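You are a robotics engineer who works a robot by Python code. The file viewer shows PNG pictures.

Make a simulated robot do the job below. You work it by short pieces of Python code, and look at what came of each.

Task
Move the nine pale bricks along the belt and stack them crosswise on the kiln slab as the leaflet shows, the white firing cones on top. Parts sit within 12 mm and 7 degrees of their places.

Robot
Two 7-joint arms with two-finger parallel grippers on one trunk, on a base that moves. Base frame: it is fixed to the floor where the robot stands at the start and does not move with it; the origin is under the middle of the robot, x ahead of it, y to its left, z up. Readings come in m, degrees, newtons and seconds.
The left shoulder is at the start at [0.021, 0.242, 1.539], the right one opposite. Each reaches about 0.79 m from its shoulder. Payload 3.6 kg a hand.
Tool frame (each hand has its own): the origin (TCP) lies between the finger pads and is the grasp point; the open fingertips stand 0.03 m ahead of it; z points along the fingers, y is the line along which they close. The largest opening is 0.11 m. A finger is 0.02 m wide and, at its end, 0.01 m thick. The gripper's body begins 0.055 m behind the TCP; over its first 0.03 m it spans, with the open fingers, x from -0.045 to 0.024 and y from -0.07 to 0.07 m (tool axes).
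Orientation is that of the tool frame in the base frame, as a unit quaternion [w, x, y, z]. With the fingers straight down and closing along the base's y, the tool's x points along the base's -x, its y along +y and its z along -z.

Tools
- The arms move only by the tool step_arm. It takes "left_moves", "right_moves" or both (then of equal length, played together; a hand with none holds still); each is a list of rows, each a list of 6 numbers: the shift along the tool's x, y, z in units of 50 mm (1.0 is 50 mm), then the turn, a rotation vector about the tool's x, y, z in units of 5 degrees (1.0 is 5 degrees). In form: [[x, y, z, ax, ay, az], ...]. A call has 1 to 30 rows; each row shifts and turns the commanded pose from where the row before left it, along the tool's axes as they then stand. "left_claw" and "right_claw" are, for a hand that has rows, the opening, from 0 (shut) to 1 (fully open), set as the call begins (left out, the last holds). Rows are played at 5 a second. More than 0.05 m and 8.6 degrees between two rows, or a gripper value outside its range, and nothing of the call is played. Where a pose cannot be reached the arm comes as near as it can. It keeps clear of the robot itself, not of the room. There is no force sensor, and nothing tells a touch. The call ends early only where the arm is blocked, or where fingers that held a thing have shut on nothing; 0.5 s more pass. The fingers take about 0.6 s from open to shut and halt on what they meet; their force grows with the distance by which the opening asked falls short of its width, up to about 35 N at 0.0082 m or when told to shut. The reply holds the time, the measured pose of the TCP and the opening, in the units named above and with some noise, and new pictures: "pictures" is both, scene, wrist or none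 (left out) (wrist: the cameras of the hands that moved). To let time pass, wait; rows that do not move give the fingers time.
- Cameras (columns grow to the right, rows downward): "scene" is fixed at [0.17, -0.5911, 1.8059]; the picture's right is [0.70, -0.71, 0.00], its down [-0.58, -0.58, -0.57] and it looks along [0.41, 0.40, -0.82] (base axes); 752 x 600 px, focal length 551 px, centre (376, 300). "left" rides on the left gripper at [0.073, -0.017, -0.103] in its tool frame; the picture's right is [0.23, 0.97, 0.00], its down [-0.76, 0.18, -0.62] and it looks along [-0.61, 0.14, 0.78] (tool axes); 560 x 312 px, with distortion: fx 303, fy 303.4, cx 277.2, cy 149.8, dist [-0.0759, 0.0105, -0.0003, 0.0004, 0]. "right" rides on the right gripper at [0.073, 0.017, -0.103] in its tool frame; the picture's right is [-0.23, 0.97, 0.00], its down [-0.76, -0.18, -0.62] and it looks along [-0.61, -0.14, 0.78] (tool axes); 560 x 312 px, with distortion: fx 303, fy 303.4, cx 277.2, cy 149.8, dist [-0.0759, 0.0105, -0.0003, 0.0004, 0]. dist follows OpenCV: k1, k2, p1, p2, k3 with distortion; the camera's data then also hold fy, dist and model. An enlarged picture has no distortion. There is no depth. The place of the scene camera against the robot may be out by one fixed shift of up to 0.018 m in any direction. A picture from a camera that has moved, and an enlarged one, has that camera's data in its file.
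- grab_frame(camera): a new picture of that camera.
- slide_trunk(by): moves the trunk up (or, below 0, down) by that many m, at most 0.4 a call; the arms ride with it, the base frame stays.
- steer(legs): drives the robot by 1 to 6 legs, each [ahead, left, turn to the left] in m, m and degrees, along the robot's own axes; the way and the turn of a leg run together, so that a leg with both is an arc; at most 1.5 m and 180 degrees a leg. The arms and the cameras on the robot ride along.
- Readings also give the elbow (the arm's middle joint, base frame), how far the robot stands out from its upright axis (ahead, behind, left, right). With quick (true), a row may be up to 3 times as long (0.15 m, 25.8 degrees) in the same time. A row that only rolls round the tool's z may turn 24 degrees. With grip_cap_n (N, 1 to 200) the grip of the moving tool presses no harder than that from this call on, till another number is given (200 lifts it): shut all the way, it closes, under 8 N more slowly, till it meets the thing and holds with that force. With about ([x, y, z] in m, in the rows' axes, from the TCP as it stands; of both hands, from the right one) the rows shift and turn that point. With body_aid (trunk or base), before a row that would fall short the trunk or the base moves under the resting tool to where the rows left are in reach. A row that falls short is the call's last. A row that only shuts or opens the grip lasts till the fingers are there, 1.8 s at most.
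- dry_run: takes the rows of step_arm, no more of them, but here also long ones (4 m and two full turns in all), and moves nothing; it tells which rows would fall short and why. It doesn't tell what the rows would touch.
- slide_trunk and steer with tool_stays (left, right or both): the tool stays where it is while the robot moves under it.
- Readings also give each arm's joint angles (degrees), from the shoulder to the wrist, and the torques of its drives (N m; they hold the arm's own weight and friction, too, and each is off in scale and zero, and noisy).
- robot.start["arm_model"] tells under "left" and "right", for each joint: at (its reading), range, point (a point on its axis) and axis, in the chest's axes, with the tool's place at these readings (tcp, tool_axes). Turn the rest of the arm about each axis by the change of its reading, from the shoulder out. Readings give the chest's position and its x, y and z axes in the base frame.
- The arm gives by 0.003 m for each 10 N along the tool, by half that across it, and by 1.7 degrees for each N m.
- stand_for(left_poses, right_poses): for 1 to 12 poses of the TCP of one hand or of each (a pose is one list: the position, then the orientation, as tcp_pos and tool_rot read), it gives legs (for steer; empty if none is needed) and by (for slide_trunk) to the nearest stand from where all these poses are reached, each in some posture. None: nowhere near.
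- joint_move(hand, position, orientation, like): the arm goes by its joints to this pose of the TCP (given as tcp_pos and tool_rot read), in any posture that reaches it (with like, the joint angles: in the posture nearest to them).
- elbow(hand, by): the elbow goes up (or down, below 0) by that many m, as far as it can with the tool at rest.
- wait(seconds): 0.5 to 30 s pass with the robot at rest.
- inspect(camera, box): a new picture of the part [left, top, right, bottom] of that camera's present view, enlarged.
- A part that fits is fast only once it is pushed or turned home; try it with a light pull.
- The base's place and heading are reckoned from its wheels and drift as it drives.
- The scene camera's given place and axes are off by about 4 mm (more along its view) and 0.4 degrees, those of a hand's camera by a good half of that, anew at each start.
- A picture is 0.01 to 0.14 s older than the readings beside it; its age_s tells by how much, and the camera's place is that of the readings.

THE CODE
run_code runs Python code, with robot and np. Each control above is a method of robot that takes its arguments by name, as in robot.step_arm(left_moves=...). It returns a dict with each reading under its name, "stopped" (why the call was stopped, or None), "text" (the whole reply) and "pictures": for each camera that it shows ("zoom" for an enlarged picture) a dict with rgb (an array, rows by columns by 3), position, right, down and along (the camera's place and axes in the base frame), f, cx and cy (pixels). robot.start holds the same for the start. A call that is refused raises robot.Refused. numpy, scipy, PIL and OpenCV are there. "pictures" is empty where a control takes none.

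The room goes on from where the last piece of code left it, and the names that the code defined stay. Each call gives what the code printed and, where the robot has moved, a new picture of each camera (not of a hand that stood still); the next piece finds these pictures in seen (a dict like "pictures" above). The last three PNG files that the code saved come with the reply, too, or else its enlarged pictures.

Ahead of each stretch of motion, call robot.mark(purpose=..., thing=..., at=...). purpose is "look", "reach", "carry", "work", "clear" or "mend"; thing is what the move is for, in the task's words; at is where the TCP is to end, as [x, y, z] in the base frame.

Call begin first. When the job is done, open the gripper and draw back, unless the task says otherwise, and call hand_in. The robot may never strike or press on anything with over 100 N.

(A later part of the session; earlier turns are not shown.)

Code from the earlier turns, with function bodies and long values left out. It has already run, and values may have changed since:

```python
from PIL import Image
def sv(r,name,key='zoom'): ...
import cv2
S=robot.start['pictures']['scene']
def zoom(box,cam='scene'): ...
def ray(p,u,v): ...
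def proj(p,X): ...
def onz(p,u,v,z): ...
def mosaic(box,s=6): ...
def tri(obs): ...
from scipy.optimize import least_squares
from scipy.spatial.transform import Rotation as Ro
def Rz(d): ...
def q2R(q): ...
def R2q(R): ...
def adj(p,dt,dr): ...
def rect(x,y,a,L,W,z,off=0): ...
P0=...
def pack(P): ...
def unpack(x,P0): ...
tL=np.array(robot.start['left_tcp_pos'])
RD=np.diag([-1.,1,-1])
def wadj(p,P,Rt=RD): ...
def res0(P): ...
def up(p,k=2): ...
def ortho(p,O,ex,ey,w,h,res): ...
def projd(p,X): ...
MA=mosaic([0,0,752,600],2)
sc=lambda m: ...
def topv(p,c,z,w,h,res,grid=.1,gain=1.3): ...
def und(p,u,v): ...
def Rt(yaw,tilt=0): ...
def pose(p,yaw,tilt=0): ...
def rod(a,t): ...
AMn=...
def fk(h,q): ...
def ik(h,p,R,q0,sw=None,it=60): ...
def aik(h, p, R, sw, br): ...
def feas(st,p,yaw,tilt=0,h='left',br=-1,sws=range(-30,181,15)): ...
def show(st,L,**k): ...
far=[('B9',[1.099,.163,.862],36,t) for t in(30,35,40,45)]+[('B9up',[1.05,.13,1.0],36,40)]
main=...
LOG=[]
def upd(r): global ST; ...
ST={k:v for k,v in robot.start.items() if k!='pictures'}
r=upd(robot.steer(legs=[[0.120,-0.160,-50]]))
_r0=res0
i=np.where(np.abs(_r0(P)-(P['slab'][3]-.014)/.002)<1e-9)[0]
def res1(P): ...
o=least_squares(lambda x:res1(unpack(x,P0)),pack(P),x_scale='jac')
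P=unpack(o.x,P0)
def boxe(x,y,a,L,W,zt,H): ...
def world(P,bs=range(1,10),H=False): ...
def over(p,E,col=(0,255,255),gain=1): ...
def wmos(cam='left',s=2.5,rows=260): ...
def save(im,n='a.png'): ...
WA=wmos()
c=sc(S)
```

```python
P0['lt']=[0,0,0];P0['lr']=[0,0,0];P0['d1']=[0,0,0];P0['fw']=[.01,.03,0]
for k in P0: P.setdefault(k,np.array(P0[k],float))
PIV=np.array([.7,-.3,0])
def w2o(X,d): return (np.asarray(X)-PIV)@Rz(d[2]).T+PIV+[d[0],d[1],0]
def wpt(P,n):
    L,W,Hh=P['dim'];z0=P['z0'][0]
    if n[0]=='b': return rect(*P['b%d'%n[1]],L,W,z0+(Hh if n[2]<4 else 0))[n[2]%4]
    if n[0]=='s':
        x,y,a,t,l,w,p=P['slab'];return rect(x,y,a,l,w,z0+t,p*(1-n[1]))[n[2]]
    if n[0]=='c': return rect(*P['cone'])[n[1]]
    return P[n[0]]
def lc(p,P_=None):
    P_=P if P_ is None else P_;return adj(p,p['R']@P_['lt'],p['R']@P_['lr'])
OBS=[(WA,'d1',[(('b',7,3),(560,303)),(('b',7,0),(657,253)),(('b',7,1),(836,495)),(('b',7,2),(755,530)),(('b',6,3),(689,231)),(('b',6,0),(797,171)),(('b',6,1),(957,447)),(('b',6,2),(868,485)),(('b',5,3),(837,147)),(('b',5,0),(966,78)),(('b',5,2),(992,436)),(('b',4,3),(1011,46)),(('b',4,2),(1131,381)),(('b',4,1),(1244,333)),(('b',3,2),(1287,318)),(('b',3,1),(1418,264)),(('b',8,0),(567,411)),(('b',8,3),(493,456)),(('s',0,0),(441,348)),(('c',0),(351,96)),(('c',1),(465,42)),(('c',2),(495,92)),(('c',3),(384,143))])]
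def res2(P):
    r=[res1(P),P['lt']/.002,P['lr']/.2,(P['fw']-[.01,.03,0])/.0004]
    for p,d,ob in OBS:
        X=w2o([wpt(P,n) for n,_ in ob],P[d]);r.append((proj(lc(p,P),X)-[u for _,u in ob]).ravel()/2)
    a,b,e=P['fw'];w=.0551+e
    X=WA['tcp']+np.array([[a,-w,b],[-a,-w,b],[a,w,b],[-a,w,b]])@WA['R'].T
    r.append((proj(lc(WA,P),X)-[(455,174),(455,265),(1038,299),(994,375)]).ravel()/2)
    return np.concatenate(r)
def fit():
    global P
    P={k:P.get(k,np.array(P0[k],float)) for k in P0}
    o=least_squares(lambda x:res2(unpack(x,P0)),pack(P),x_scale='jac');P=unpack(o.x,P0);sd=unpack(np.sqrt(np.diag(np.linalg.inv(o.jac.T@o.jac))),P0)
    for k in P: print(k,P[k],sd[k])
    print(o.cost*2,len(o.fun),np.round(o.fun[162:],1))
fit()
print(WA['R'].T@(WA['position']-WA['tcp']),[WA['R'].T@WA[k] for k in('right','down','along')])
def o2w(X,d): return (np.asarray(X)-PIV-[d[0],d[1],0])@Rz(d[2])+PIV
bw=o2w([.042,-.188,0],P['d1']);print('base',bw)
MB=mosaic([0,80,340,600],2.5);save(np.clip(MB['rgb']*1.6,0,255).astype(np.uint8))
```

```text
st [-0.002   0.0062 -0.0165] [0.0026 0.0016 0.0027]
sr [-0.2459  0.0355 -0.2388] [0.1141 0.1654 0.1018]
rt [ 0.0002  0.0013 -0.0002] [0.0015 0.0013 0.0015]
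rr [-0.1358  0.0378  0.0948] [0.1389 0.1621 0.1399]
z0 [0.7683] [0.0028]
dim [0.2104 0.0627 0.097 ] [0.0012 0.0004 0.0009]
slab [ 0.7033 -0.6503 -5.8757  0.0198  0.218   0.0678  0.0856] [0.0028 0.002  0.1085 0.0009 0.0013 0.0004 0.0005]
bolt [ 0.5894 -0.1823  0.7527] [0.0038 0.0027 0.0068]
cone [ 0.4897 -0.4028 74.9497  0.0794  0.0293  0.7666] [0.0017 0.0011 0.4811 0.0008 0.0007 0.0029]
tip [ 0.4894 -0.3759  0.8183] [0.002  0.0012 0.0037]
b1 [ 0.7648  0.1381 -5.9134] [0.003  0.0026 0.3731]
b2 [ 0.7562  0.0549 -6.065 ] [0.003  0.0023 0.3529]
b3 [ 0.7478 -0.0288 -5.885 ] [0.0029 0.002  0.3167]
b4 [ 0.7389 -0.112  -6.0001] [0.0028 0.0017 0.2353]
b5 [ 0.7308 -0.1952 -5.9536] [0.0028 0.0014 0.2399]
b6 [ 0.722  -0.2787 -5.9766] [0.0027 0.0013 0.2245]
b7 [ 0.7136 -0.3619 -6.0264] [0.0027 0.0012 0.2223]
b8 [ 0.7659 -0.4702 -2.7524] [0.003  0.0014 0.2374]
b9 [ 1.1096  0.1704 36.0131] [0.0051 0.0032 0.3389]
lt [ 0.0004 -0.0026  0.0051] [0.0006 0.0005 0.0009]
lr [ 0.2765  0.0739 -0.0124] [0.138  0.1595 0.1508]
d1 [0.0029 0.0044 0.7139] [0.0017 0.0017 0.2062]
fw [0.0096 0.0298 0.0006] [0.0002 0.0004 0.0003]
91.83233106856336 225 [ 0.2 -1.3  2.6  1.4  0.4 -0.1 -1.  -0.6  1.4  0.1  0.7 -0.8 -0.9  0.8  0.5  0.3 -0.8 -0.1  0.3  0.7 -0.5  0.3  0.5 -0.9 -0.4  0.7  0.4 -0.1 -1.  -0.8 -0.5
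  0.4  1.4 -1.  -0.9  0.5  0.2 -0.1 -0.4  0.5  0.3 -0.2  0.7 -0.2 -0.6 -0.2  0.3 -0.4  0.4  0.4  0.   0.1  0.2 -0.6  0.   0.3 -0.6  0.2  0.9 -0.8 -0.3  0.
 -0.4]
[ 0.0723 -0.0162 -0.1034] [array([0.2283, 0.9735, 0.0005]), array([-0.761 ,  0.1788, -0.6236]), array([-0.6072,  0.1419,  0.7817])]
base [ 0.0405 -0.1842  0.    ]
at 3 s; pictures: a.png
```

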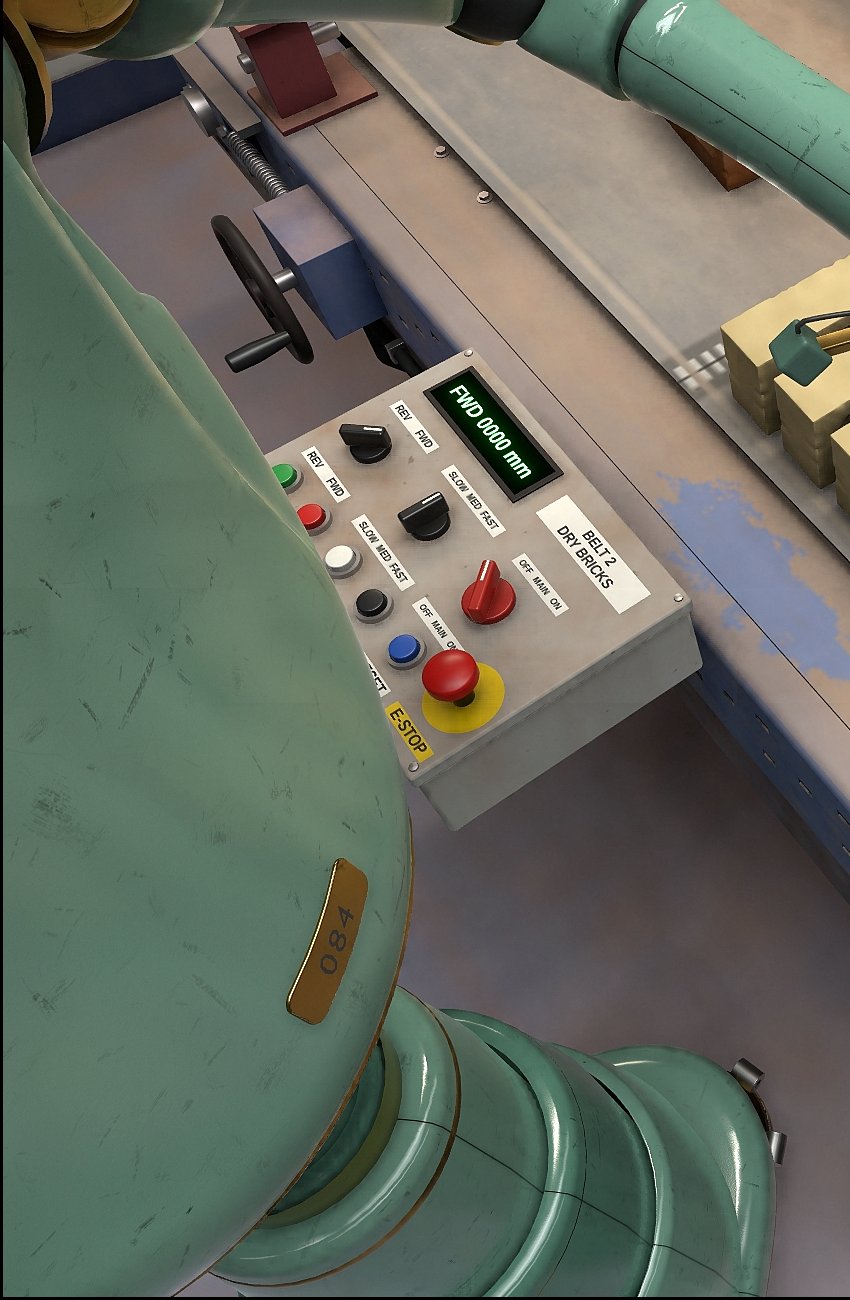

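```python
robot.mark(purpose='reach',thing='the far pale brick',at=[0.764,-0.24,1.116])
r=upd(robot.steer(legs=[[0.155,0.145,0]]));print(r['text'])
print(robot.stand_for(left_poses=[pose(w2o([1.101,.164,.862],P['d1']),36.7,45)])['text'])
WB=wmos();save(over(lc(WB),[(w2o(A,P['d1']),w2o(B,P['d1'])) for A,B in world(P)]))
```

```text
clock: 6.1
left_tcp_pos: [0.7673, -0.2419, 1.1168]
left_tool_rot: [-0.001, 0.42, 0.908, 0.0]
left_width: 0.1103
left_joint angles: [18.5, 58.1, -40.4, 101.7, 85.1, -95.7, 60.0]
left_joint torques: [7.59, 10.33, 6.26, 2.52, 0.11, -0.03, -0.09]
left_elbow: [0.6963, 0.0346, 1.3772]
right_tcp_pos: [0.2548, -0.6902, 1.0775]
right_tool_rot: [-0.001, 0.42, 0.908, 0.0]
right_width: 0.11
right_joint angles: [6.3, -2.0, 14.0, 97.5, 130.0, 129.3, 119.0]
right_joint torques: [8.63, 1.02, -0.99, 6.42, -0.07, 0.03, 0.16]
right_elbow: [0.1248, -0.4306, 1.231]
trunk travel left (down, up): [-0.652, 0.111]
robot x, y, heading: [0.2568, -0.217, -49.8]
stands out: [0.42, 0.327, 0.574, 0.377]
chest position: [0.2553, -0.2158, 1.5395]
chest axes: [[0.6481, -0.7615, -0.0036], [0.7615, 0.6481, -0.0006], [0.0028, -0.0024, 1.0]]
legs: []
by: -0.5
at 6 s; pictures: scene, right, left, a.png
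```

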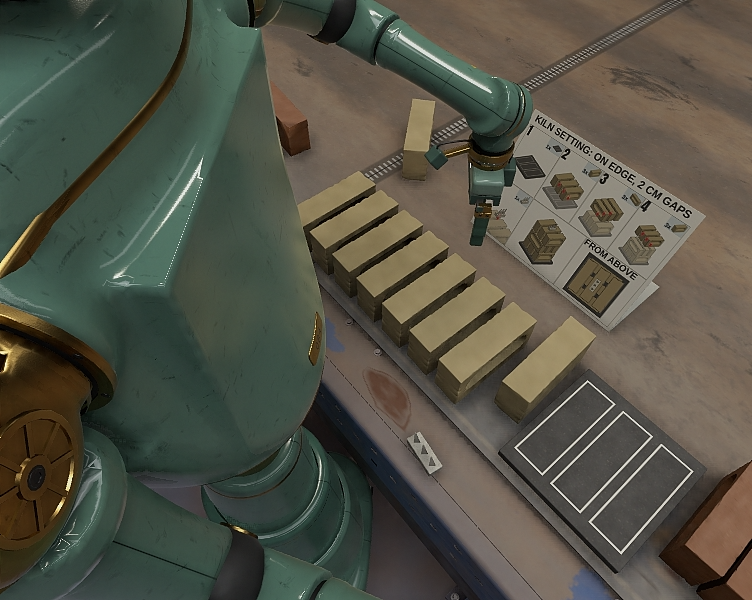

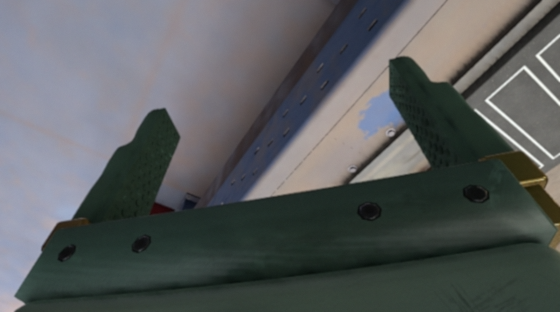

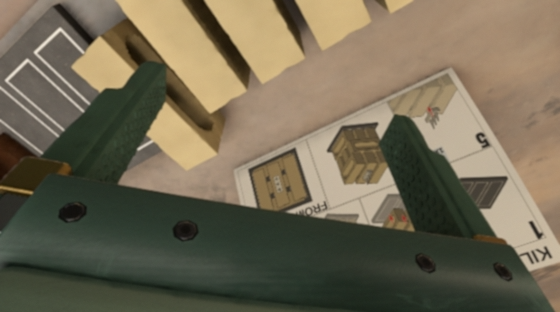

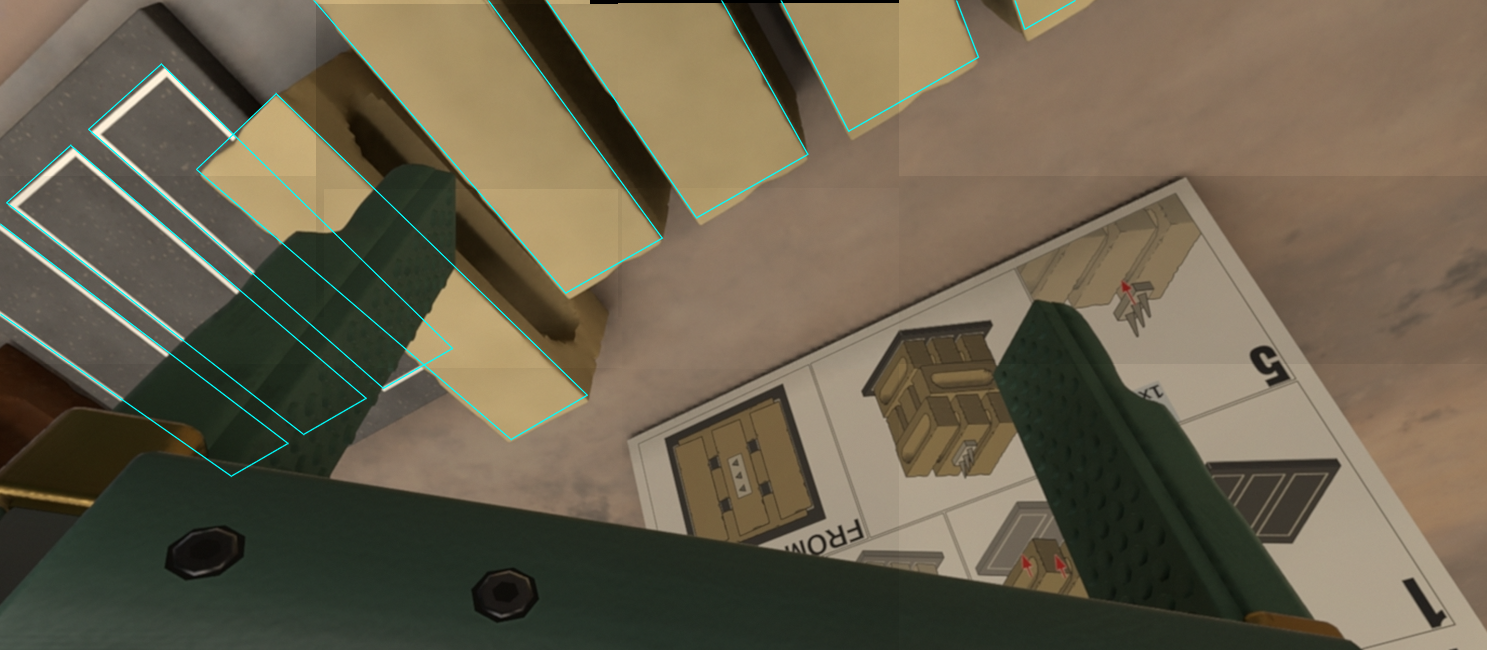

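```python
from scipy.ndimage import gaussian_filter1d
def cur(): return np.array(ST['left_tcp_pos']),q2R(ST['left_tool_rot'])
CY=[-49.7,0.]   # nominal yaw, tilt of the left hand
def plan(wps,v=.04,w=8.,blend=.012,acc=.45,vend=None,start=None):
    p0,R0=cur() if start is None else start
    Wp=np.array([[*p0,*CY]]+[list(x) for x in wps],float)
    d=np.diff(Wp,axis=0);T=np.maximum(np.linalg.norm(d[:,:3],axis=1)/v,np.linalg.norm(d[:,3:],axis=1)/w)+1e-6
    t=np.r_[0,np.cumsum(T)];dt=.02;sg=blend/v;pad=3*sg
    tt=np.arange(-pad,t[-1]+pad+dt,dt);D=np.stack([np.interp(tt,t,Wp[:,k]) for k in range(5)],1)
    D=gaussian_filter1d(D,sg/dt,axis=0,mode='nearest',truncate=3);D[0]=Wp[0];D[-1]=Wp[-1]
    d=np.diff(D,axis=0);s=np.r_[0,np.cumsum(np.maximum(np.linalg.norm(d[:,:3],axis=1)/v,np.linalg.norm(d[:,3:],axis=1)/w)+1e-9)]
    for n in range(1,200):
        k=np.arange(n);sp=np.minimum(1,np.minimum((k+.6)*acc,(n-k-.4)*(vend or acc)))
        if sp.sum()>=s[-1]:break
    sk=np.cumsum(sp)/sp.sum();Q=np.stack([np.interp(sk*s[-1],s,D[:,k]) for k in range(5)],1)
    e=Ro.from_matrix(R0@Rt(*CY).T).as_rotvec();rows=[];p,R=p0,R0
    for q,f in zip(Q,sk):
        Rn=Ro.from_rotvec(e*(1-f)).as_matrix()@Rt(q[3],q[4])
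        rows.append([float(x) for x in np.r_[R.T@(q[:3]-p)/.05,np.degrees(Ro.from_matrix(R.T@Rn).as_rotvec())/5]]);p,R=q[:3],Rn
    return rows,Q
def ypr(R):
    z,y,x=Ro.from_matrix(R@RD.T).as_euler('ZYX',degrees=True);return np.round([z,-y,x],2)
def brief(r=None):
    p,R=cur();print('t',ST['clock'],'tcp',p,'ypr',ypr(R),'w',ST['left_width'],'stopped',ST['stopped'],'\n q',ST['left_joint angles'],'tq',ST['left_joint torques'],'\n elbow',ST['left_elbow'],'chest',ST['chest position'],'base',ST['robot x, y, heading'])
    if r is not None:
        ex=[l for l in r['text'].split('\n') if l.split(':')[0] not in robot.start]
        if ex:print('!!',ex)
def go(wps,claw=None,check=True,extra={},**k):
    global CY
    rows,Q=plan(wps,**k)
    if check:
        t=robot.dry_run(left_moves=rows[:30])['text']
        if 'every row is in reach' not in t: raise Exception(t)
    for i in range(0,len(rows),30):
        a=dict(left_moves=rows[i:i+30],**extra)
        if claw is not None:a['left_claw']=claw/.11
        r=upd(robot.step_arm(**a));CY=list(Q[min(i+29,len(rows)-1),3:])
        if r['stopped']: brief(r);raise Exception(r['stopped'])
    print('rows',len(rows));brief(r);return r
P0['d2']=[0,0,0];P['d2']=P['d1'].copy()
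OBS.append((WB,'d2',[(('s',0,0),(166,68)),(('s',0,3),(93,133)),(('s',1,0),(75,148)),(('s',1,3),(10,206)),(('b',8,0),(277,95)),(('b',8,3),(199,174)),(('b',8,1),(589,399)),(('b',8,2),(510,442)),(('b',7,2),(570,299)),(('b',7,1),(662,241)),(('b',6,2),(700,225)),(('b',6,1),(808,157)),(('b',5,2),(852,139)),(('b',5,1),(979,63)),(('b',4,2),(1027,41))]))
robot.mark(purpose='reach',thing='the far pale brick',at=[0.985,0.089,1.06])
r=go([[.985,.089,1.06,36.7,45]])
```

```text
rows 15
t 9.6 tcp [0.9826 0.0896 1.0604] ypr [36.75 45.13  0.01] w 0.1103 stopped None 
 q [-5.5, 60.2, -20.8, 58.6, 30.2, -56.0, 118.7] tq [3.28, 16.93, 4.79, 0.6, -0.58, -0.29, -0.05] 
 elbow [0.6606, 0.0882, 1.3716] chest [0.2553, -0.2159, 1.5397] base [0.2566, -0.217, -49.8]
!! ["left joints allow a turn about the tool's z of: [320.0, -270.0]"]
at 10 s; pictures: scene, left
```

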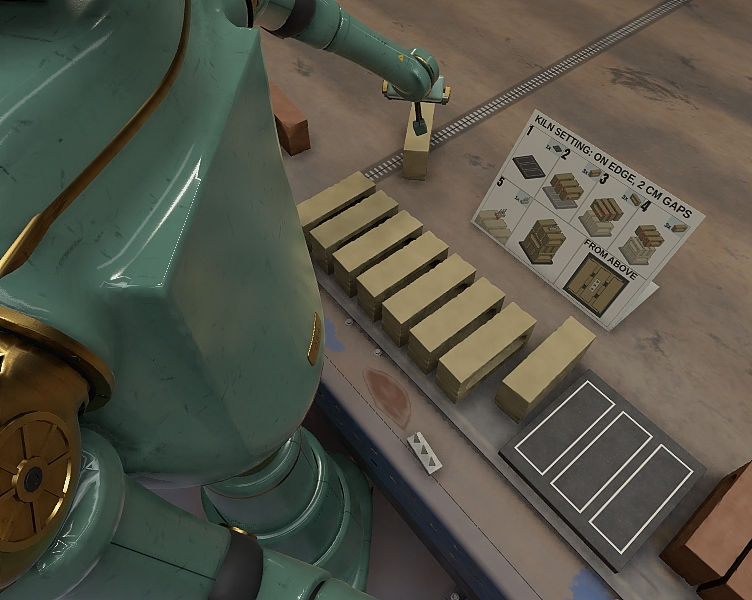

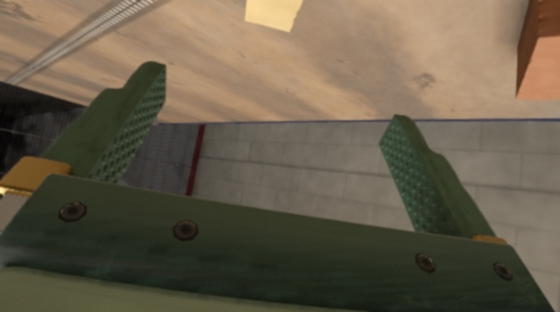

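```python
WC=wmos()
B=Rz(-49.8);o_=np.array([.256,-.216,0])
for z in (1.35,.8):
  for d in (.55,.6,.65,.7,.75):
    p=o_+B@[.02-d*.95,.2416+d*.31,z]
    print(z,d,p,robot.stand_for(left_poses=[pose(p,110)])['text'].replace('\n',' '))
MB=mosaic([0,0,400,600],2);save(np.clip(MB['rgb']*1.8,0,255).astype(np.uint8))
c=sc(S)
for u,v in [(263,30),(274,110),(298,200),(316,280),(325,350),(316,405),(170,478),(203,490)]:
    d=ray(c,u,v);p=c['position']-o2w([.2555,-.216,0],P['d1']);s=-(p[:2]@d[:2])/(d[:2]@d[:2]);X=p+s*d;print((u,v),Rz(50.5)@X,round(np.hypot(*X[:2]),3))
```

```text
1.35 0.55 [0.2464 0.4338 1.35  ] legs: [[-0.15, -0.075, 0.0]] by: 0.0
1.35 0.6 [0.2276 0.4801 1.35  ] legs: [[-0.225, -0.075, 0.0]] by: 0.0
1.35 0.65 [0.2088 0.5264 1.35  ] legs: [[-0.225, -0.075, 0.0]] by: 0.0
1.35 0.7 [0.19   0.5727 1.35  ] legs: [[-0.3, -0.075, 0.0]] by: 0.0
1.35 0.75 [0.1711 0.6189 1.35  ] legs: [[-0.375, 0.0, 0.0]] by: 0.0
0.8 0.55 [0.2464 0.4338 0.8   ] legs: [[-0.225, -0.075, 0.0]] by: -0.3
0.8 0.6 [0.2276 0.4801 0.8   ] legs: [[-0.3, 0.0, 0.0]] by: -0.2
0.8 0.65 [0.2088 0.5264 0.8   ] legs: [[-0.3, 0.0, 0.0]] by: -0.3
0.8 0.7 [0.19   0.5727 0.8   ] legs: [[-0.375, 0.075, 0.0]] by: -0.2
0.8 0.75 [0.1711 0.6189 0.8   ] legs: [[-0.375, 0.075, 0.0]] by: -0.3
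(263, 30) [0.1291 0.0387 1.5953] 0.135
(274, 110) [0.1271 0.0388 1.5342] 0.133
(298, 200) [0.1346 0.0382 1.4428] 0.14
(316, 280) [0.1405 0.0375 1.3276] 0.145
(325, 350) [0.139  0.0377 1.1791] 0.144
(316, 405) [0.1117 0.0391 1.0018] 0.118
(170, 478) [-0.0667 -0.0971  1.0319] 0.118
(203, 490) [-0.0594 -0.0767  0.9045] 0.097
at 10 s; pictures: scene, a.png
```

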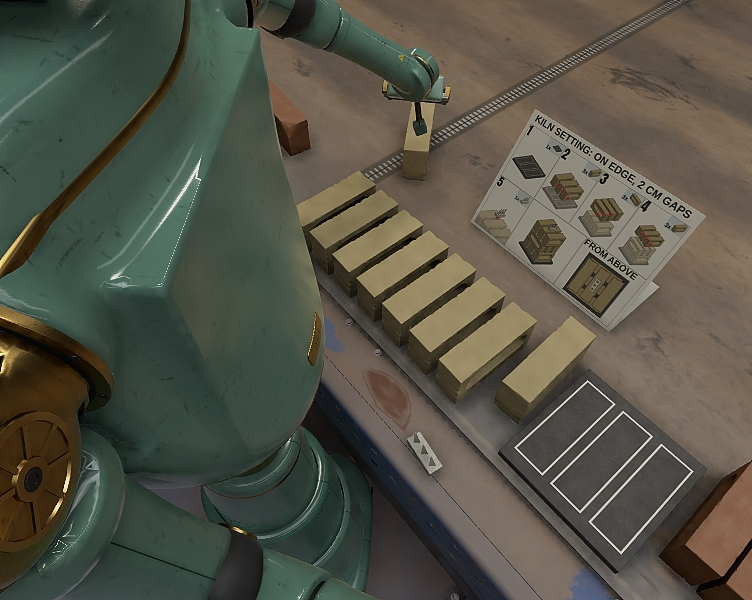

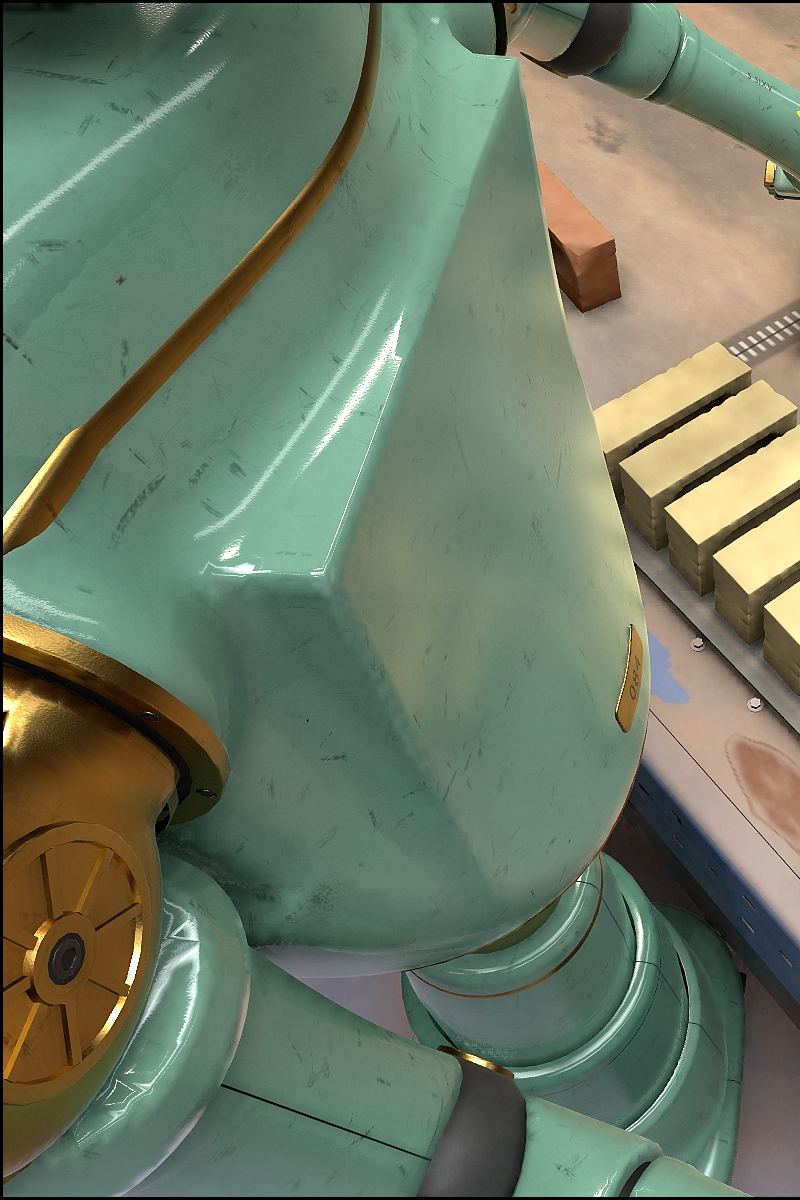

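```python
robot.mark(purpose='reach',thing='the far pale brick',at=[0.983,0.089,1.06])
r=upd(robot.slide_trunk(by=-0.22,tool_stays='left'));brief(r);print(ST['right_tcp_pos'],ST['right_elbow'],ST['stands out'],ST['chest axes'])
```

```text
t 14.2 tcp [0.9824 0.0904 1.0614] ypr [36.62 45.07 -0.05] w 0.1103 stopped None 
 q [-22.7, 122.7, -45.0, 97.6, 55.4, -38.1, 153.3] tq [5.43, 15.97, 1.06, -3.93, -0.11, -0.44, -0.08] 
 elbow [0.7273, 0.021, 1.4454] chest [0.2672, -0.2305, 1.3187] base [0.2566, -0.217, -49.8]
[0.2542, -0.6891, 0.8595] [0.126, -0.4323, 1.0086] [0.419, 0.327, 0.785, 0.377] [[0.6471, -0.7604, -0.0557], [0.7616, 0.6481, -0.0002], [0.0362, -0.0423, 0.9984]]
at 14 s; pictures: scene, right
```

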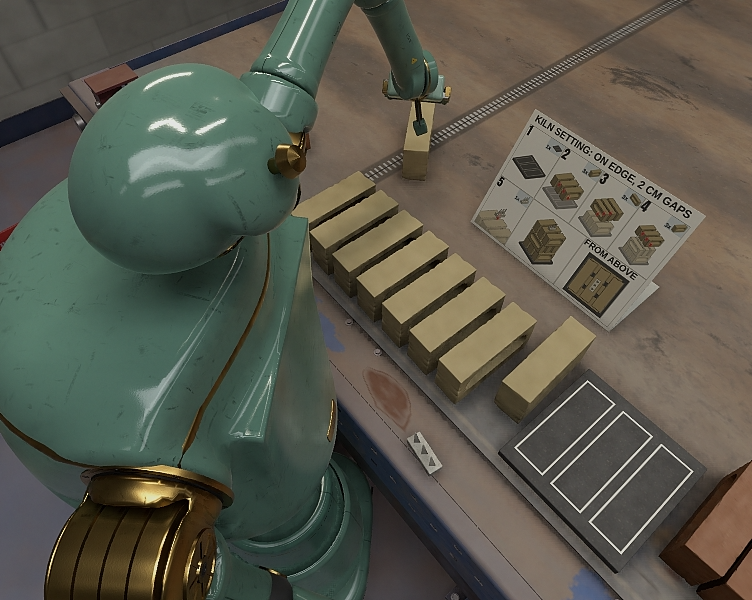

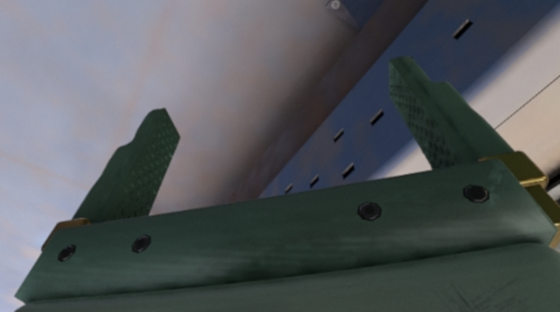

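```python
for u,v in [(50,198),(20,235),(0,275),(0,440),(40,482),(75,507),(336,420),(322,330)]:
    d=ray(c,u,v);p=c['position']-o2w([.2555,-.216,0],P['d1']);s=-(p[:2]@d[:2])/(d[:2]@d[:2]);X=p+s*d;print((u,v),Rz(50.5)@X,round(np.hypot(*X[:2]),3),[Rz(50.5)@(p+d*(z-p[2])/d[2]) for z in(1.05,1.25)])
def ikw(p,R,q0,w,h='left',it=30):
    q=np.array(q0,float);Wi=np.diag(1/np.array(w,float))
    for k in range(it):
        pc,Rc,ps,ax=fk(h,q)
        e=np.r_[p-pc,Ro.from_matrix(R@Rc.T).as_rotvec()*.3]
        if np.linalg.norm(e)<1e-4:break
        J=np.vstack([np.cross(ax,pc-ps).T,ax.T*.3])
        dq=Wi@J.T@np.linalg.solve(J@Wi@J.T+1e-5*np.eye(6),e);q+=np.degrees(dq)*min(1,.3/np.abs(dq).max())
    return q,np.linalg.norm(e)
def chest(s=None):
    s=s or ST;return np.array(s['chest position']),Ro.from_matrix(np.array(s['chest axes']).T).as_matrix()
from scipy.spatial.transform import Slerp
def rel(s):
    o,B=chest(s);return B.T@(np.array(s['left_tcp_pos'])-o),B.T@q2R(s['left_tool_rot'])
def simseg(a,b,w):
    pa,Ra=rel(a);pb,Rb=rel(b);sl=Slerp([0,1],Ro.from_matrix([Ra,Rb]));q=a['left_joint angles']
    for f in np.linspace(0,1,20): q,_=ikw(pa+(pb-pa)*f,sl(f).as_matrix(),q,w)
    return q
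for w in ([1]*7,[4,4,2,2,1,1,1]):
    for a,b in((1,2),(2,3)): print(np.round(simseg(LOG[a],LOG[b],w)),LOG[b]['left_joint angles'])
p,R=rel(ST)
for sw in range(0,181,15): 
    x=aik('left',p,R,sw,-1);print(sw,np.round(x[0]),chest()[1]@x[2]+chest()[0])
```

```text
(50, 198) [-0.0315 -0.0306  1.4989] 0.044 [array([-0.4373,  0.388 ,  1.05  ]), array([-0.2565,  0.2015,  1.25  ])]
(20, 235) [-0.0494 -0.0566  1.4857] 0.075 [array([-0.4517,  0.2947,  1.05  ]), array([-0.267 ,  0.1335,  1.25  ])]
(0, 275) [-0.0615 -0.082   1.4694] 0.102 [array([-0.445 ,  0.2058,  1.05  ]), array([-0.2621,  0.0686,  1.25  ])]
(0, 440) [-0.0732 -0.1717  1.3733] 0.187 [array([-0.3097, -0.0709,  1.05  ]), array([-0.1634, -0.1332,  1.25  ])]
(40, 482) [-0.0715 -0.1835  1.3038] 0.197 [array([-0.2297, -0.1219,  1.05  ]), array([-0.1051, -0.1705,  1.25  ])]
(75, 507) [-0.0709 -0.1869  1.2339] 0.2 [array([-0.1709, -0.149 ,  1.05  ]), array([-0.0621, -0.1902,  1.25  ])]
(336, 420) [0.14   0.0376 0.9524] 0.145 [array([ 0.1506, -0.0019,  1.05  ]), array([ 0.1724, -0.0829,  1.25  ])]
(322, 330) [0.1389 0.0377 1.2274] 0.144 [array([0.1099, 0.1448, 1.05  ]), array([0.1426, 0.0241, 1.25  ])]
[ -4.  62. -26.  58.  32. -55. 121.] [-5.5, 60.2, -20.8, 58.6, 30.2, -56.0, 118.7]
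[-25. 124. -45.  98.  54. -36. 155.] [-22.7, 122.7, -45.0, 97.6, 55.4, -38.1, 153.3]
[  3.  66. -41.  58.  35. -53. 128.] [-5.5, 60.2, -20.8, 58.6, 30.2, -56.0, 118.7]
[-24. 123. -45.  98.  55. -37. 154.] [-22.7, 122.7, -45.0, 97.6, 55.4, -38.1, 153.3]
0 [  14.   25.   59.   98.   16. -100.   52.] [ 0.6264 -0.0387  1.0544]
15 [   4.   31.   54.   98.   26. -103.   65.] [0.6166 0.0133 1.0637]
30 [  -6.   38.   49.   98.   35. -104.   77.] [0.6115 0.0621 1.0859]
45 [ -17.   46.   46.   98.   42. -102.   88.] [0.6113 0.1041 1.1195]
60 [-29.  53.  45.  98.  49. -98.  97.] [0.6161 0.1366 1.162 ]
75 [-43.  61.  46.  98.  53. -92. 106.] [0.6255 0.1574 1.2107]
90 [ 118.  112. -127.   98.   57.  -85.  113.] [0.639  0.1651 1.2622]
105 [  89.  107. -109.   98.   60.  -76.  120.] [0.6555 0.1591 1.313 ]
120 [ 49. 106. -82.  98.  61. -67. 128.] [0.674  0.1398 1.3596]
135 [ 15. 109. -59.  98.  61. -57. 135.] [0.6933 0.1085 1.399 ]
150 [ -8. 116. -49.  98.  59. -47. 143.] [0.7119 0.0675 1.4283]
165 [-24. 123. -45.  98.  55. -37. 155.] [0.7286 0.0194 1.4456]
180 [143.  49. 135.  98.  45. -28. 171.] [ 0.7424 -0.0324  1.4497]
at 14 s; pictures: none, as the robot has not moved
```

```python
fit()
def chest_at(x,y,hd,z):
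    dz=max(0,1.539-z);pit=np.interp(dz,[0,.22,.5],[0,3,7]);B=Rz(hd)@Ro.from_euler('y',pit,degrees=True).as_matrix()
    return np.array([x,y,z])+Rz(hd)@[.36*np.sin(np.radians(pit)),0,0],B
def sim(q,seq,every=0):
    # seq: list of (stand(4), pose(5))
    for (sa,a),(sb,b) in zip(seq[:-1],seq[1:]):
        sa,a,sb,b=map(np.array,(sa,a,sb,b));mm=99;ez=9;em=0;rg=AMn['left']['rng']
        for k,f in enumerate(np.linspace(0,1,21)):
            o,B=chest_at(*(sa+(sb-sa)*f));x=a+(b-a)*f
            q,e=ikw(B.T@(x[:3]-o),B.T@Rt(*x[3:]),q,[1]*7);ps=fk('left',q)[2];el=B@ps[3]+o
            mm=min(mm,np.minimum(q-rg[:,0],rg[:,1]-q).min());ez=min(ez,el[2]);em=max(em,e)
        print(b,np.round(q),'el',np.round(el,3),'minz %.3f margin %.0f D %.3f err %.4f'%(ez,mm,np.linalg.norm(ps[5]-ps[1]),em))
    return q
s0=[.2553,-.216,-49.7,1.319];s1=[.2553,-.216,-49.7,1.13];s2=[.225,-.385,-49.7,1.13]
q=sim(ST['left_joint angles'],[(s0,[.982,.09,1.061,36.7,45]),(s0,[1.065,.149,.96,36.7,45]),(s1,[1.065,.149,.96,36.7,45]),(s1,[1.102,.176,.86,36.7,45]),(s1,[1.09,.167,1.0,36.7,45]),(s2,[1.06,0,1.0,36.7,45])])
```

```text
st [-0.0024  0.0061 -0.0168] [0.0025 0.0016 0.0027]
sr [-0.2307 -0.0002 -0.2425] [0.1131 0.1579 0.1017]
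rt [0.0001 0.0014 0.    ] [0.0015 0.0013 0.0015]
rr [-0.1575  0.0419  0.082 ] [0.1373 0.1606 0.1395]
z0 [0.7681] [0.0027]
dim [0.2106 0.0627 0.0972] [0.0012 0.0004 0.0008]
slab [ 0.7038 -0.6503 -5.8828  0.0193  0.2182  0.0679  0.0857] [0.0027 0.002  0.1083 0.0008 0.0013 0.0004 0.0004]
bolt [ 0.5899 -0.1819  0.7519] [0.0038 0.0027 0.0067]
cone [ 0.4899 -0.4026 74.945   0.0794  0.0293  0.7663] [0.0017 0.0011 0.481  0.0008 0.0007 0.0028]
tip [ 0.4897 -0.3757  0.8178] [0.002  0.0012 0.0037]
b1 [ 0.7652  0.1383 -5.8909] [0.003  0.0025 0.3683]
b2 [ 0.7565  0.0551 -6.0446] [0.0029 0.0022 0.3488]
b3 [ 0.748  -0.0287 -5.8719] [0.0028 0.002  0.3139]
b4 [ 0.7395 -0.1118 -5.9911] [0.0028 0.0017 0.2197]
b5 [ 0.731  -0.195  -5.8693] [0.0027 0.0014 0.2073]
b6 [ 0.7221 -0.2785 -5.8971] [0.0027 0.0012 0.2036]
b7 [ 0.7138 -0.3618 -5.9696] [0.0026 0.0012 0.2041]
b8 [ 0.7657 -0.4701 -2.7509] [0.0029 0.0014 0.2071]
b9 [ 1.1102  0.1709 36.0149] [0.0051 0.0032 0.3387]
lt [ 0.0003 -0.0027  0.005 ] [0.0006 0.0004 0.0009]
lr [ 0.2534  0.1089 -0.0173] [0.1039 0.1478 0.1494]
d1 [0.0026 0.0045 0.724 ] [0.0017 0.0016 0.2047]
fw [0.0096 0.0298 0.0006] [0.0002 0.0004 0.0003]
d2 [0.0053 0.0038 0.5427] [0.0026 0.0017 0.2043]
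112.52633897024312 255 [ 0.1 -1.3  2.5  1.3  0.5 -0.1 -1.  -0.6  1.5 -0.   0.8 -0.9 -1.   0.9  0.5  0.4 -0.7 -0.2  0.3  0.5 -0.6  0.5  0.4 -0.7 -0.4  0.6  0.4 -0.2 -1.1 -0.5 -0.5
  0.5  1.6 -0.8 -0.6  0.6  0.4 -0.1 -0.4  0.4  0.3 -0.5  0.6 -0.5 -0.7  0.1  0.3 -0.3  0.4  0.4 -0.   0.2  0.2 -0.5  0.  -0.2 -0.1 -0.3 -0.3 -0.3  0.2 -0.
 -0.4  1.   1.5 -0.1 -0.5 -0.4 -0.3  0.9  0.1 -1.1 -0.8  1.1  1.  -0.7 -1.   0.8  1.6 -0.7 -0.7  0.5  0.8 -0.6 -1.4  0.3 -0.6  0.2  0.9 -0.8 -0.3  0.  -0.4]
[ 1.065  0.149  0.96  36.7   45.   ] [-82. 108.   5.  53.  75. -21. 121.] el [0.756 0.024 1.297] minz 1.297 margin -16 D 0.564 err 0.0000
[ 1.065  0.149  0.96  36.7   45.   ] [-14. 123. -52.  75.  98. -24.  96.] el [0.728 0.024 1.265] minz 1.265 margin -16 D 0.512 err 0.0000
[ 1.102  0.176  0.86  36.7   45.   ] [-43.  99.  -8.  48.  91. -32.  85.] el [0.744 0.059 1.135] minz 1.135 margin 23 D 0.571 err 0.0000
[ 1.09   0.167  1.    36.7   45.   ] [ -4. 118. -49.  64. 110. -35.  77.] el [0.72  0.052 1.251] minz 1.135 margin 23 D 0.541 err 0.0000
[ 1.06  0.    1.   36.7  45.  ] [ -4. 118. -49.  63. 110. -35.  77.] el [ 0.689 -0.116  1.249] minz 1.249 margin 29 D 0.542 err 0.0000
at 14 s; pictures: none, as the robot has not moved
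```

```python
def feas(st,p,yaw,tilt=0,h='left',br=-1,sws=range(-30,181,15)):
    o,B=chest_at(*st);out=[]
    for sw in sws:
        r=aik(h,B.T@(np.array(p)-o),B.T@Rt(yaw,tilt),sw,br)
        if r and r[1]>3: out.append((sw,np.round(r[0]),r[1],B@r[2]+o))
    return out
for st in ([.225,-.385,-49.7,1.12],[.225,-.385,-49.7,1.22],[.22,-.42,-40,1.22]):
    show(st,[('up',[.713,-.565,1.0],-186,40),('dn',[.713,-.565,.885],-186,40),('s2',[.695,-.735,.885],-6,0),('B1',[.765,.138,.865],-6,0),('B1up',[.765,.138,1.0],-6,0),('L3',[.713,-.565,1.11],-6,0)])
o,B=chest();pre=np.array([1.06,.143,.97])
for sw in(0,20,40):
    qt=aik('left',B.T@(pre-o),B.T@Rt(36.6,40),sw,-1)[0];q0=np.array(ST['left_joint angles']);print(sw,qt)
    print(np.array([B@fk('left',q0+(qt-q0)*f)[0]+o for f in np.linspace(0,1,7)]).T)
    s1=[.2553,-.216,-49.7,1.12]
    q=sim(qt,[(s0,[*pre,36.7,40]),(s1,[*pre,36.7,40]),(s1,[1.104,.176,.86,36.7,40]),(s1,[1.09,.167,1.0,36.7,40]),(s1,[.85,0,1.0,0,40])])
```

```text
stand [0.225, -0.385, -49.7, 1.12]
  up NONE
  dn [60, 75, 90] 75 [  72.   47.  -67.   78.  158. -129.  -57.] [ 0.7455 -0.3023  1.0326]
  s2 [30, 45, 60, 75, 90, 105, 120, 135] 75 [  82.   20.  -74.   69.  114. -118.  130.] [ 0.698  -0.4462  1.055 ]
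  B1 [-30, 30, 45, 60, 75, 90, 105, 120, 135, 180] 75 [ 111.  137.  -97.   71.  114. -109.   14.] [0.4955 0.0325 1.061 ]
  B1up [60, 75, 90, 105, 120, 180] 75 [  94.  135.  -76.   70.  133. -127.   24.] [0.5    0.0367 1.1323]
  L3 [90, 105, 120] 90 [ 122.   49.  -92.   98.  158. -132.  144.] [ 0.7425 -0.2893  1.2167]
stand [0.225, -0.385, -49.7, 1.22]
  up [75] 75 [  73.   46.  -68.   76.  161. -131.  -55.] [ 0.7409 -0.3039  1.141 ]
  dn [45, 60, 75, 90, 105] 75 [  62.   40.  -67.   65.  145. -121.  -73.] [ 0.72   -0.3183  1.0887]
  s2 [-15, 0, 15, 30, 45, 60, 75, 90, 105, 120, 135] 75 [  73.   16.  -77.   58.  101. -102.  116.] [ 0.6698 -0.449   1.1119]
  B1 [-30, -15, 0, 15, 30, 45, 60, 75, 90, 105, 120, 135, 150] 75 [ 123.  136. -111.   63.  101.  -97.    5.] [0.5057 0.0218 1.1101]
  B1up [45, 60, 75, 90, 105, 120, 135, 180] 75 [ 106.  136.  -91.   73.  118. -115.   18.] [0.4926 0.041  1.1751]
  L3 [75, 90, 105, 120] 75 [  89.   49.  -67.  104.  144. -139.  152.] [ 0.7517 -0.2934  1.2077]
stand [0.22, -0.42, -40, 1.22]
  up NONE
  dn [45, 60, 75, 90] 75 [  67.   29.  -72.   55.  146. -126.  -77.] [ 0.6901 -0.3347  1.093 ]
  s2 [0, 15, 30, 45, 60, 75, 90, 105, 120, 135] 75 [  74.    6.  -79.   51.  100. -101.  110.] [ 0.6397 -0.4538  1.1155]
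  B1 [-30, -15, 0, 15, 30, 45, 60, 75, 90, 105, 120, 135, 180] 75 [ 134.  122. -123.   54.  102.  -96.    2.] [0.5107 0.013  1.1139]
  B1up [30, 45, 60, 75, 90, 105, 120, 135, 180] 75 [ 110.  121.  -96.   65.  117. -114.   16.] [0.4951 0.034  1.1785]
  L3 [75, 90, 105, 120, 135] 75 [  90.   40.  -68.   99.  143. -140.  146.] [ 0.7236 -0.2908  1.2078]
0 [ 21.3349  39.5364  58.4676  54.3688   7.3279 -70.3172  42.9695]
[[ 0.9828  1.0531  1.1116  1.1473  1.152   1.1229  1.06  ]
 [ 0.0897 -0.0126 -0.0561 -0.0221  0.0627  0.1382  0.143 ]
 [ 1.0624  1.0781  1.1463  1.2096  1.2103  1.123   0.9703]]
[ 1.06   0.143  0.97  36.7   40.   ] [  40.   47.   60.   73.   15. -106.   41.] el [ 0.74  -0.038  0.964] minz 0.964 margin 52 D 0.516 err 0.0000
[ 1.104  0.176  0.86  36.7   40.   ] [ 32.  54.  55.  43.  12. -74.  39.] el [0.736 0.003 0.979] minz 0.960 margin 41 D 0.580 err 0.0001
[ 1.09   0.167  1.    36.7   40.   ] [  46.   57.   52.   58.   15. -100.   41.] el [ 0.757 -0.011  1.014] minz 0.979 margin 41 D 0.553 err 0.0001
[ 0.85  0.    1.    0.   40.  ] [  68.   13.   75.  137.   40. -169.    9.] el [ 0.724 -0.241  0.985] minz 0.935 margin -5 D 0.273 err 0.0000
20 [ 11.9454  44.8629  46.7879  54.3688  20.0088 -71.518   54.1894]
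[[ 0.9828  1.0438  1.0964  1.1318  1.1412  1.1181  1.06  ]
 [ 0.0897  0.0063 -0.0333 -0.0147  0.0479  0.1157  0.143 ]
 [ 1.0624  1.066   1.1082  1.1505  1.1521  1.0899  0.9703]]
[ 1.06   0.143  0.97  36.7   40.   ] [  24.   53.   54.   73.   33. -110.   55.] el [0.722 0.015 0.964] minz 0.964 margin 52 D 0.516 err 0.0000
[ 1.104  0.176  0.86  36.7   40.   ] [ 22.  59.  44.  43.  27. -74.  48.] el [0.727 0.03  0.985] minz 0.963 margin 41 D 0.580 err 0.0001
[ 1.09   0.167  1.    36.7   40.   ] [  31.   63.   46.   58.   33. -102.   52.] el [0.741 0.03  1.017] minz 0.985 margin 41 D 0.553 err 0.0001
[ 0.85  0.    1.    0.   40.  ] [  67.   14.   75.  137.   60. -188.   28.] el [ 0.723 -0.239  0.982] minz 0.906 margin -24 D 0.273 err 0.0001
40 [  3.3359  51.4833  35.2182  54.3688  31.8558 -70.2344  64.5739]
[[ 0.9828  1.0353  1.0811  1.1137  1.1253  1.1088  1.06  ]
 [ 0.0897  0.024  -0.0095 -0.0001  0.0451  0.1032  0.143 ]
 [ 1.0624  1.0577  1.0799  1.1044  1.1038  1.0597  0.9704]]
[ 1.06   0.143  0.97  36.7   40.   ] [   6.   61.   52.   73.   49. -108.   68.] el [0.703 0.068 0.986] minz 0.986 margin 52 D 0.516 err 0.0000
[ 1.104  0.176  0.86  36.7   40.   ] [ 13.  64.  33.  43.  41. -72.  56.] el [0.721 0.054 1.002] minz 0.986 margin 41 D 0.580 err 0.0001
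[ 1.09   0.167  1.    36.7   40.   ] [ 12.  71.  44.  58.  50. -99.  62.] el [0.725 0.069 1.037] minz 1.002 margin 41 D 0.553 err 0.0001
[ 0.85  0.    1.    0.   40.  ] [ -11.   38.   73.  137.  111. -159.   91.] el [0.602 0.08  0.897] minz 0.893 margin 4 D 0.273 err 0.0001
at 14 s; pictures: none, as the robot has not moved
```

```python
L_=[('up',[.713,-.565,1.0],-186,40),('dn',[.713,-.565,.885],-186,40),('s2',[.695,-.735,.885],-6,0),('s2up',[.695,-.735,1.0],-6,0),('B8',[.766,-.47,.865],-183,0),('B5',[.731,-.195,.865],-6,0),('B5up',[.731,-.195,1.0],-6,0),('B1',[.765,.138,.865],-6,0),('B1up',[.765,.138,1.0],-6,0),('L2far',[.789,-.659,1.0],-96,0),('L2near',[.619,-.641,1.0],-96,0),('L30',[.713,-.565,1.11],-6,0),('L32',[.695,-.735,1.11],-6,0),('cone',[.49,-.403,.79],-105,0),('conetop',[.70,-.65,1.17],-6,0)]
for st in ([.225,-.385,-49.7,1.22],[.22,-.42,-40,1.22]):
    show(st,L_,br=1)
show(s1,[('B9',[1.104,.176,.86],36.7,40),('B9up',[1.09,.167,1.0],36.7,40)],br=1)
```

```text
stand [0.225, -0.385, -49.7, 1.22]
  up [60, 75, 90, 105, 120] 75 [  73.   46.  -68.   76. -115.  131.   29.] [ 0.7409 -0.3039  1.141 ]
  dn [60, 75, 90, 105, 120, 135] 75 [  62.   40.  -67.   65. -118.  121.   24.] [ 0.72   -0.3183  1.0887]
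  s2 [15, 60, 75, 90, 105, 120, 135] 75 [  73.   16.  -77.   58. -143.  102. -127.] [ 0.6698 -0.449   1.1119]
  s2up [75, 90, 105, 120, 135] 75 [  83.   19.  -74.   66. -145.  119. -132.] [ 0.6895 -0.4466  1.1658]
  B8 [-30, 30, 75, 90, 105, 120, 150] 75 [  39.   59.  -48.  103. -150.  105.   48.] [ 0.7116 -0.1871  1.0832]
  B5 [30, 90, 105, 120, 135, 150, 165, 180] 90 [ 115.  124. -134.  122. -141.   89. -156.] [0.5547 0.0169 1.1433]
  B5up [90, 105, 120, 135, 150, 180] 90 [  93.  124.  -95.  131. -125.  102. -161.] [0.5497 0.0287 1.2198]
  B1 [-30, -15, 0, 15, 60, 75, 90, 105, 120, 135, 150, 165, 180] 75 [ 123.  136. -111.   63. -138.   97.  126.] [0.5057 0.0218 1.1101]
  B1up [60, 75, 90, 105, 120, 135, 150, 165, 180] 75 [ 106.  136.  -91.   73. -139.  115.  122.] [0.4926 0.041  1.1751]
  L2far [75, 90, 105, 120, 135] 75 [  82.   33.  -72.   69. -144.  118.  127.] [ 0.7276 -0.3771  1.166 ]
  L2near [75, 90] 75 [  77.   33.  -73.  104. -147.  125.  157.] [ 0.7232 -0.3751  1.1429]
  L30 [75, 90, 105, 120] 75 [  89.   49.  -67.  104. -142.  139. -135.] [ 0.7517 -0.2934  1.2077]
  L32 [75, 90, 105, 120, 135] 75 [  94.   17.  -72.   63. -149.  134. -141.] [ 0.6884 -0.4554  1.2253]
  cone [-30, -15, 0, 15, 30, 45] 45 [ -3.  43. -48. 136. 161. 119. 145.] [ 0.5809 -0.1282  0.9743]
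  conetop [75, 90, 105, 120, 135] 75 [  98.   32.  -70.   84. -149.  148. -144.] [ 0.7279 -0.3845  1.248 ]
stand [0.22, -0.42, -40, 1.22]
  up [60, 75, 90, 105, 120, 135] 75 [  77.   35.  -71.   68. -121.  137.   19.] [ 0.7117 -0.3156  1.1442]
  dn [60, 75, 90, 105, 120, 135] 75 [  67.   29.  -72.   55. -123.  126.   15.] [ 0.6901 -0.3347  1.093 ]
  s2 [15, 60, 75, 90, 105, 120, 135] 75 [  74.    6.  -79.   51. -142.  101. -133.] [ 0.6397 -0.4538  1.1155]
  s2up [75, 90, 105, 120, 135] 75 [  84.    9.  -75.   60. -145.  118. -137.] [ 0.6609 -0.4483  1.1685]
  B8 [-30, 30, 75, 90, 105, 120] 75 [  51.   52.  -60.   97. -149.  105.   43.] [ 0.6852 -0.1935  1.0839]
  B5 [30, 90, 105, 120, 135, 150, 165, 180] 90 [ -53.   68.   35.  117. -138.   89. -159.] [0.5441 0.0082 1.1422]
  B5up [90, 105, 120, 135, 150, 180] 90 [  93.  111.  -95.  125. -125.  102. -164.] [0.5398 0.0206 1.2177]
  B1 [-30, -15, 0, 15, 60, 75, 90, 105, 120, 135, 150, 165, 180] 75 [ 134.  122. -123.   54. -136.   96.  125.] [0.5107 0.013  1.1139]
  B1up [30, 60, 75, 90, 105, 120, 135, 150, 165, 180] 75 [ 110.  121.  -96.   65. -138.  114.  121.] [0.4951 0.034  1.1785]
  L2far [-30, 30, 75, 90, 105, 120, 135] 75 [  83.   22.  -74.   61. -144.  118.  121.] [ 0.6968 -0.3854  1.1696]
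  L2near [75, 90] 75 [  78.   25.  -74.  100. -147.  126.  152.] [ 0.6983 -0.3666  1.1431]
  L30 [75, 90, 105, 120, 135] 75 [  90.   40.  -68.   99. -144.  140. -141.] [ 0.7236 -0.2908  1.2078]
  L32 [75, 90, 105, 120, 135, 150] 75 [  94.    7.  -72.   57. -150.  134. -147.] [ 0.6593 -0.4569  1.2281]
  cone [-30, -15, 0, 15, 30] 30 [-12.  32. -35. 135. 150. 127. 117.] [ 0.467  -0.1162  0.9485]
  conetop [75, 90, 105, 120, 135] 75 [  98.   23.  -69.   79. -151.  148. -150.] [ 0.7004 -0.3827  1.2489]
stand [0.2553, -0.216, -49.7, 1.12]
  B9 [-30, 75, 90, 105, 120, 135, 150, 165, 180] 75 [  -2.   76.   13.   43. -149.   63. -148.] [0.7204 0.0797 1.0461]
  B9up [-30, -15, 0, 75, 90, 105, 120, 135, 150, 165, 180] 75 [ 109.   98.  -93.   58. -150.   83. -154.] [0.705  0.1112 1.1127]
at 14 s; pictures: none, as the robot has not moved
```

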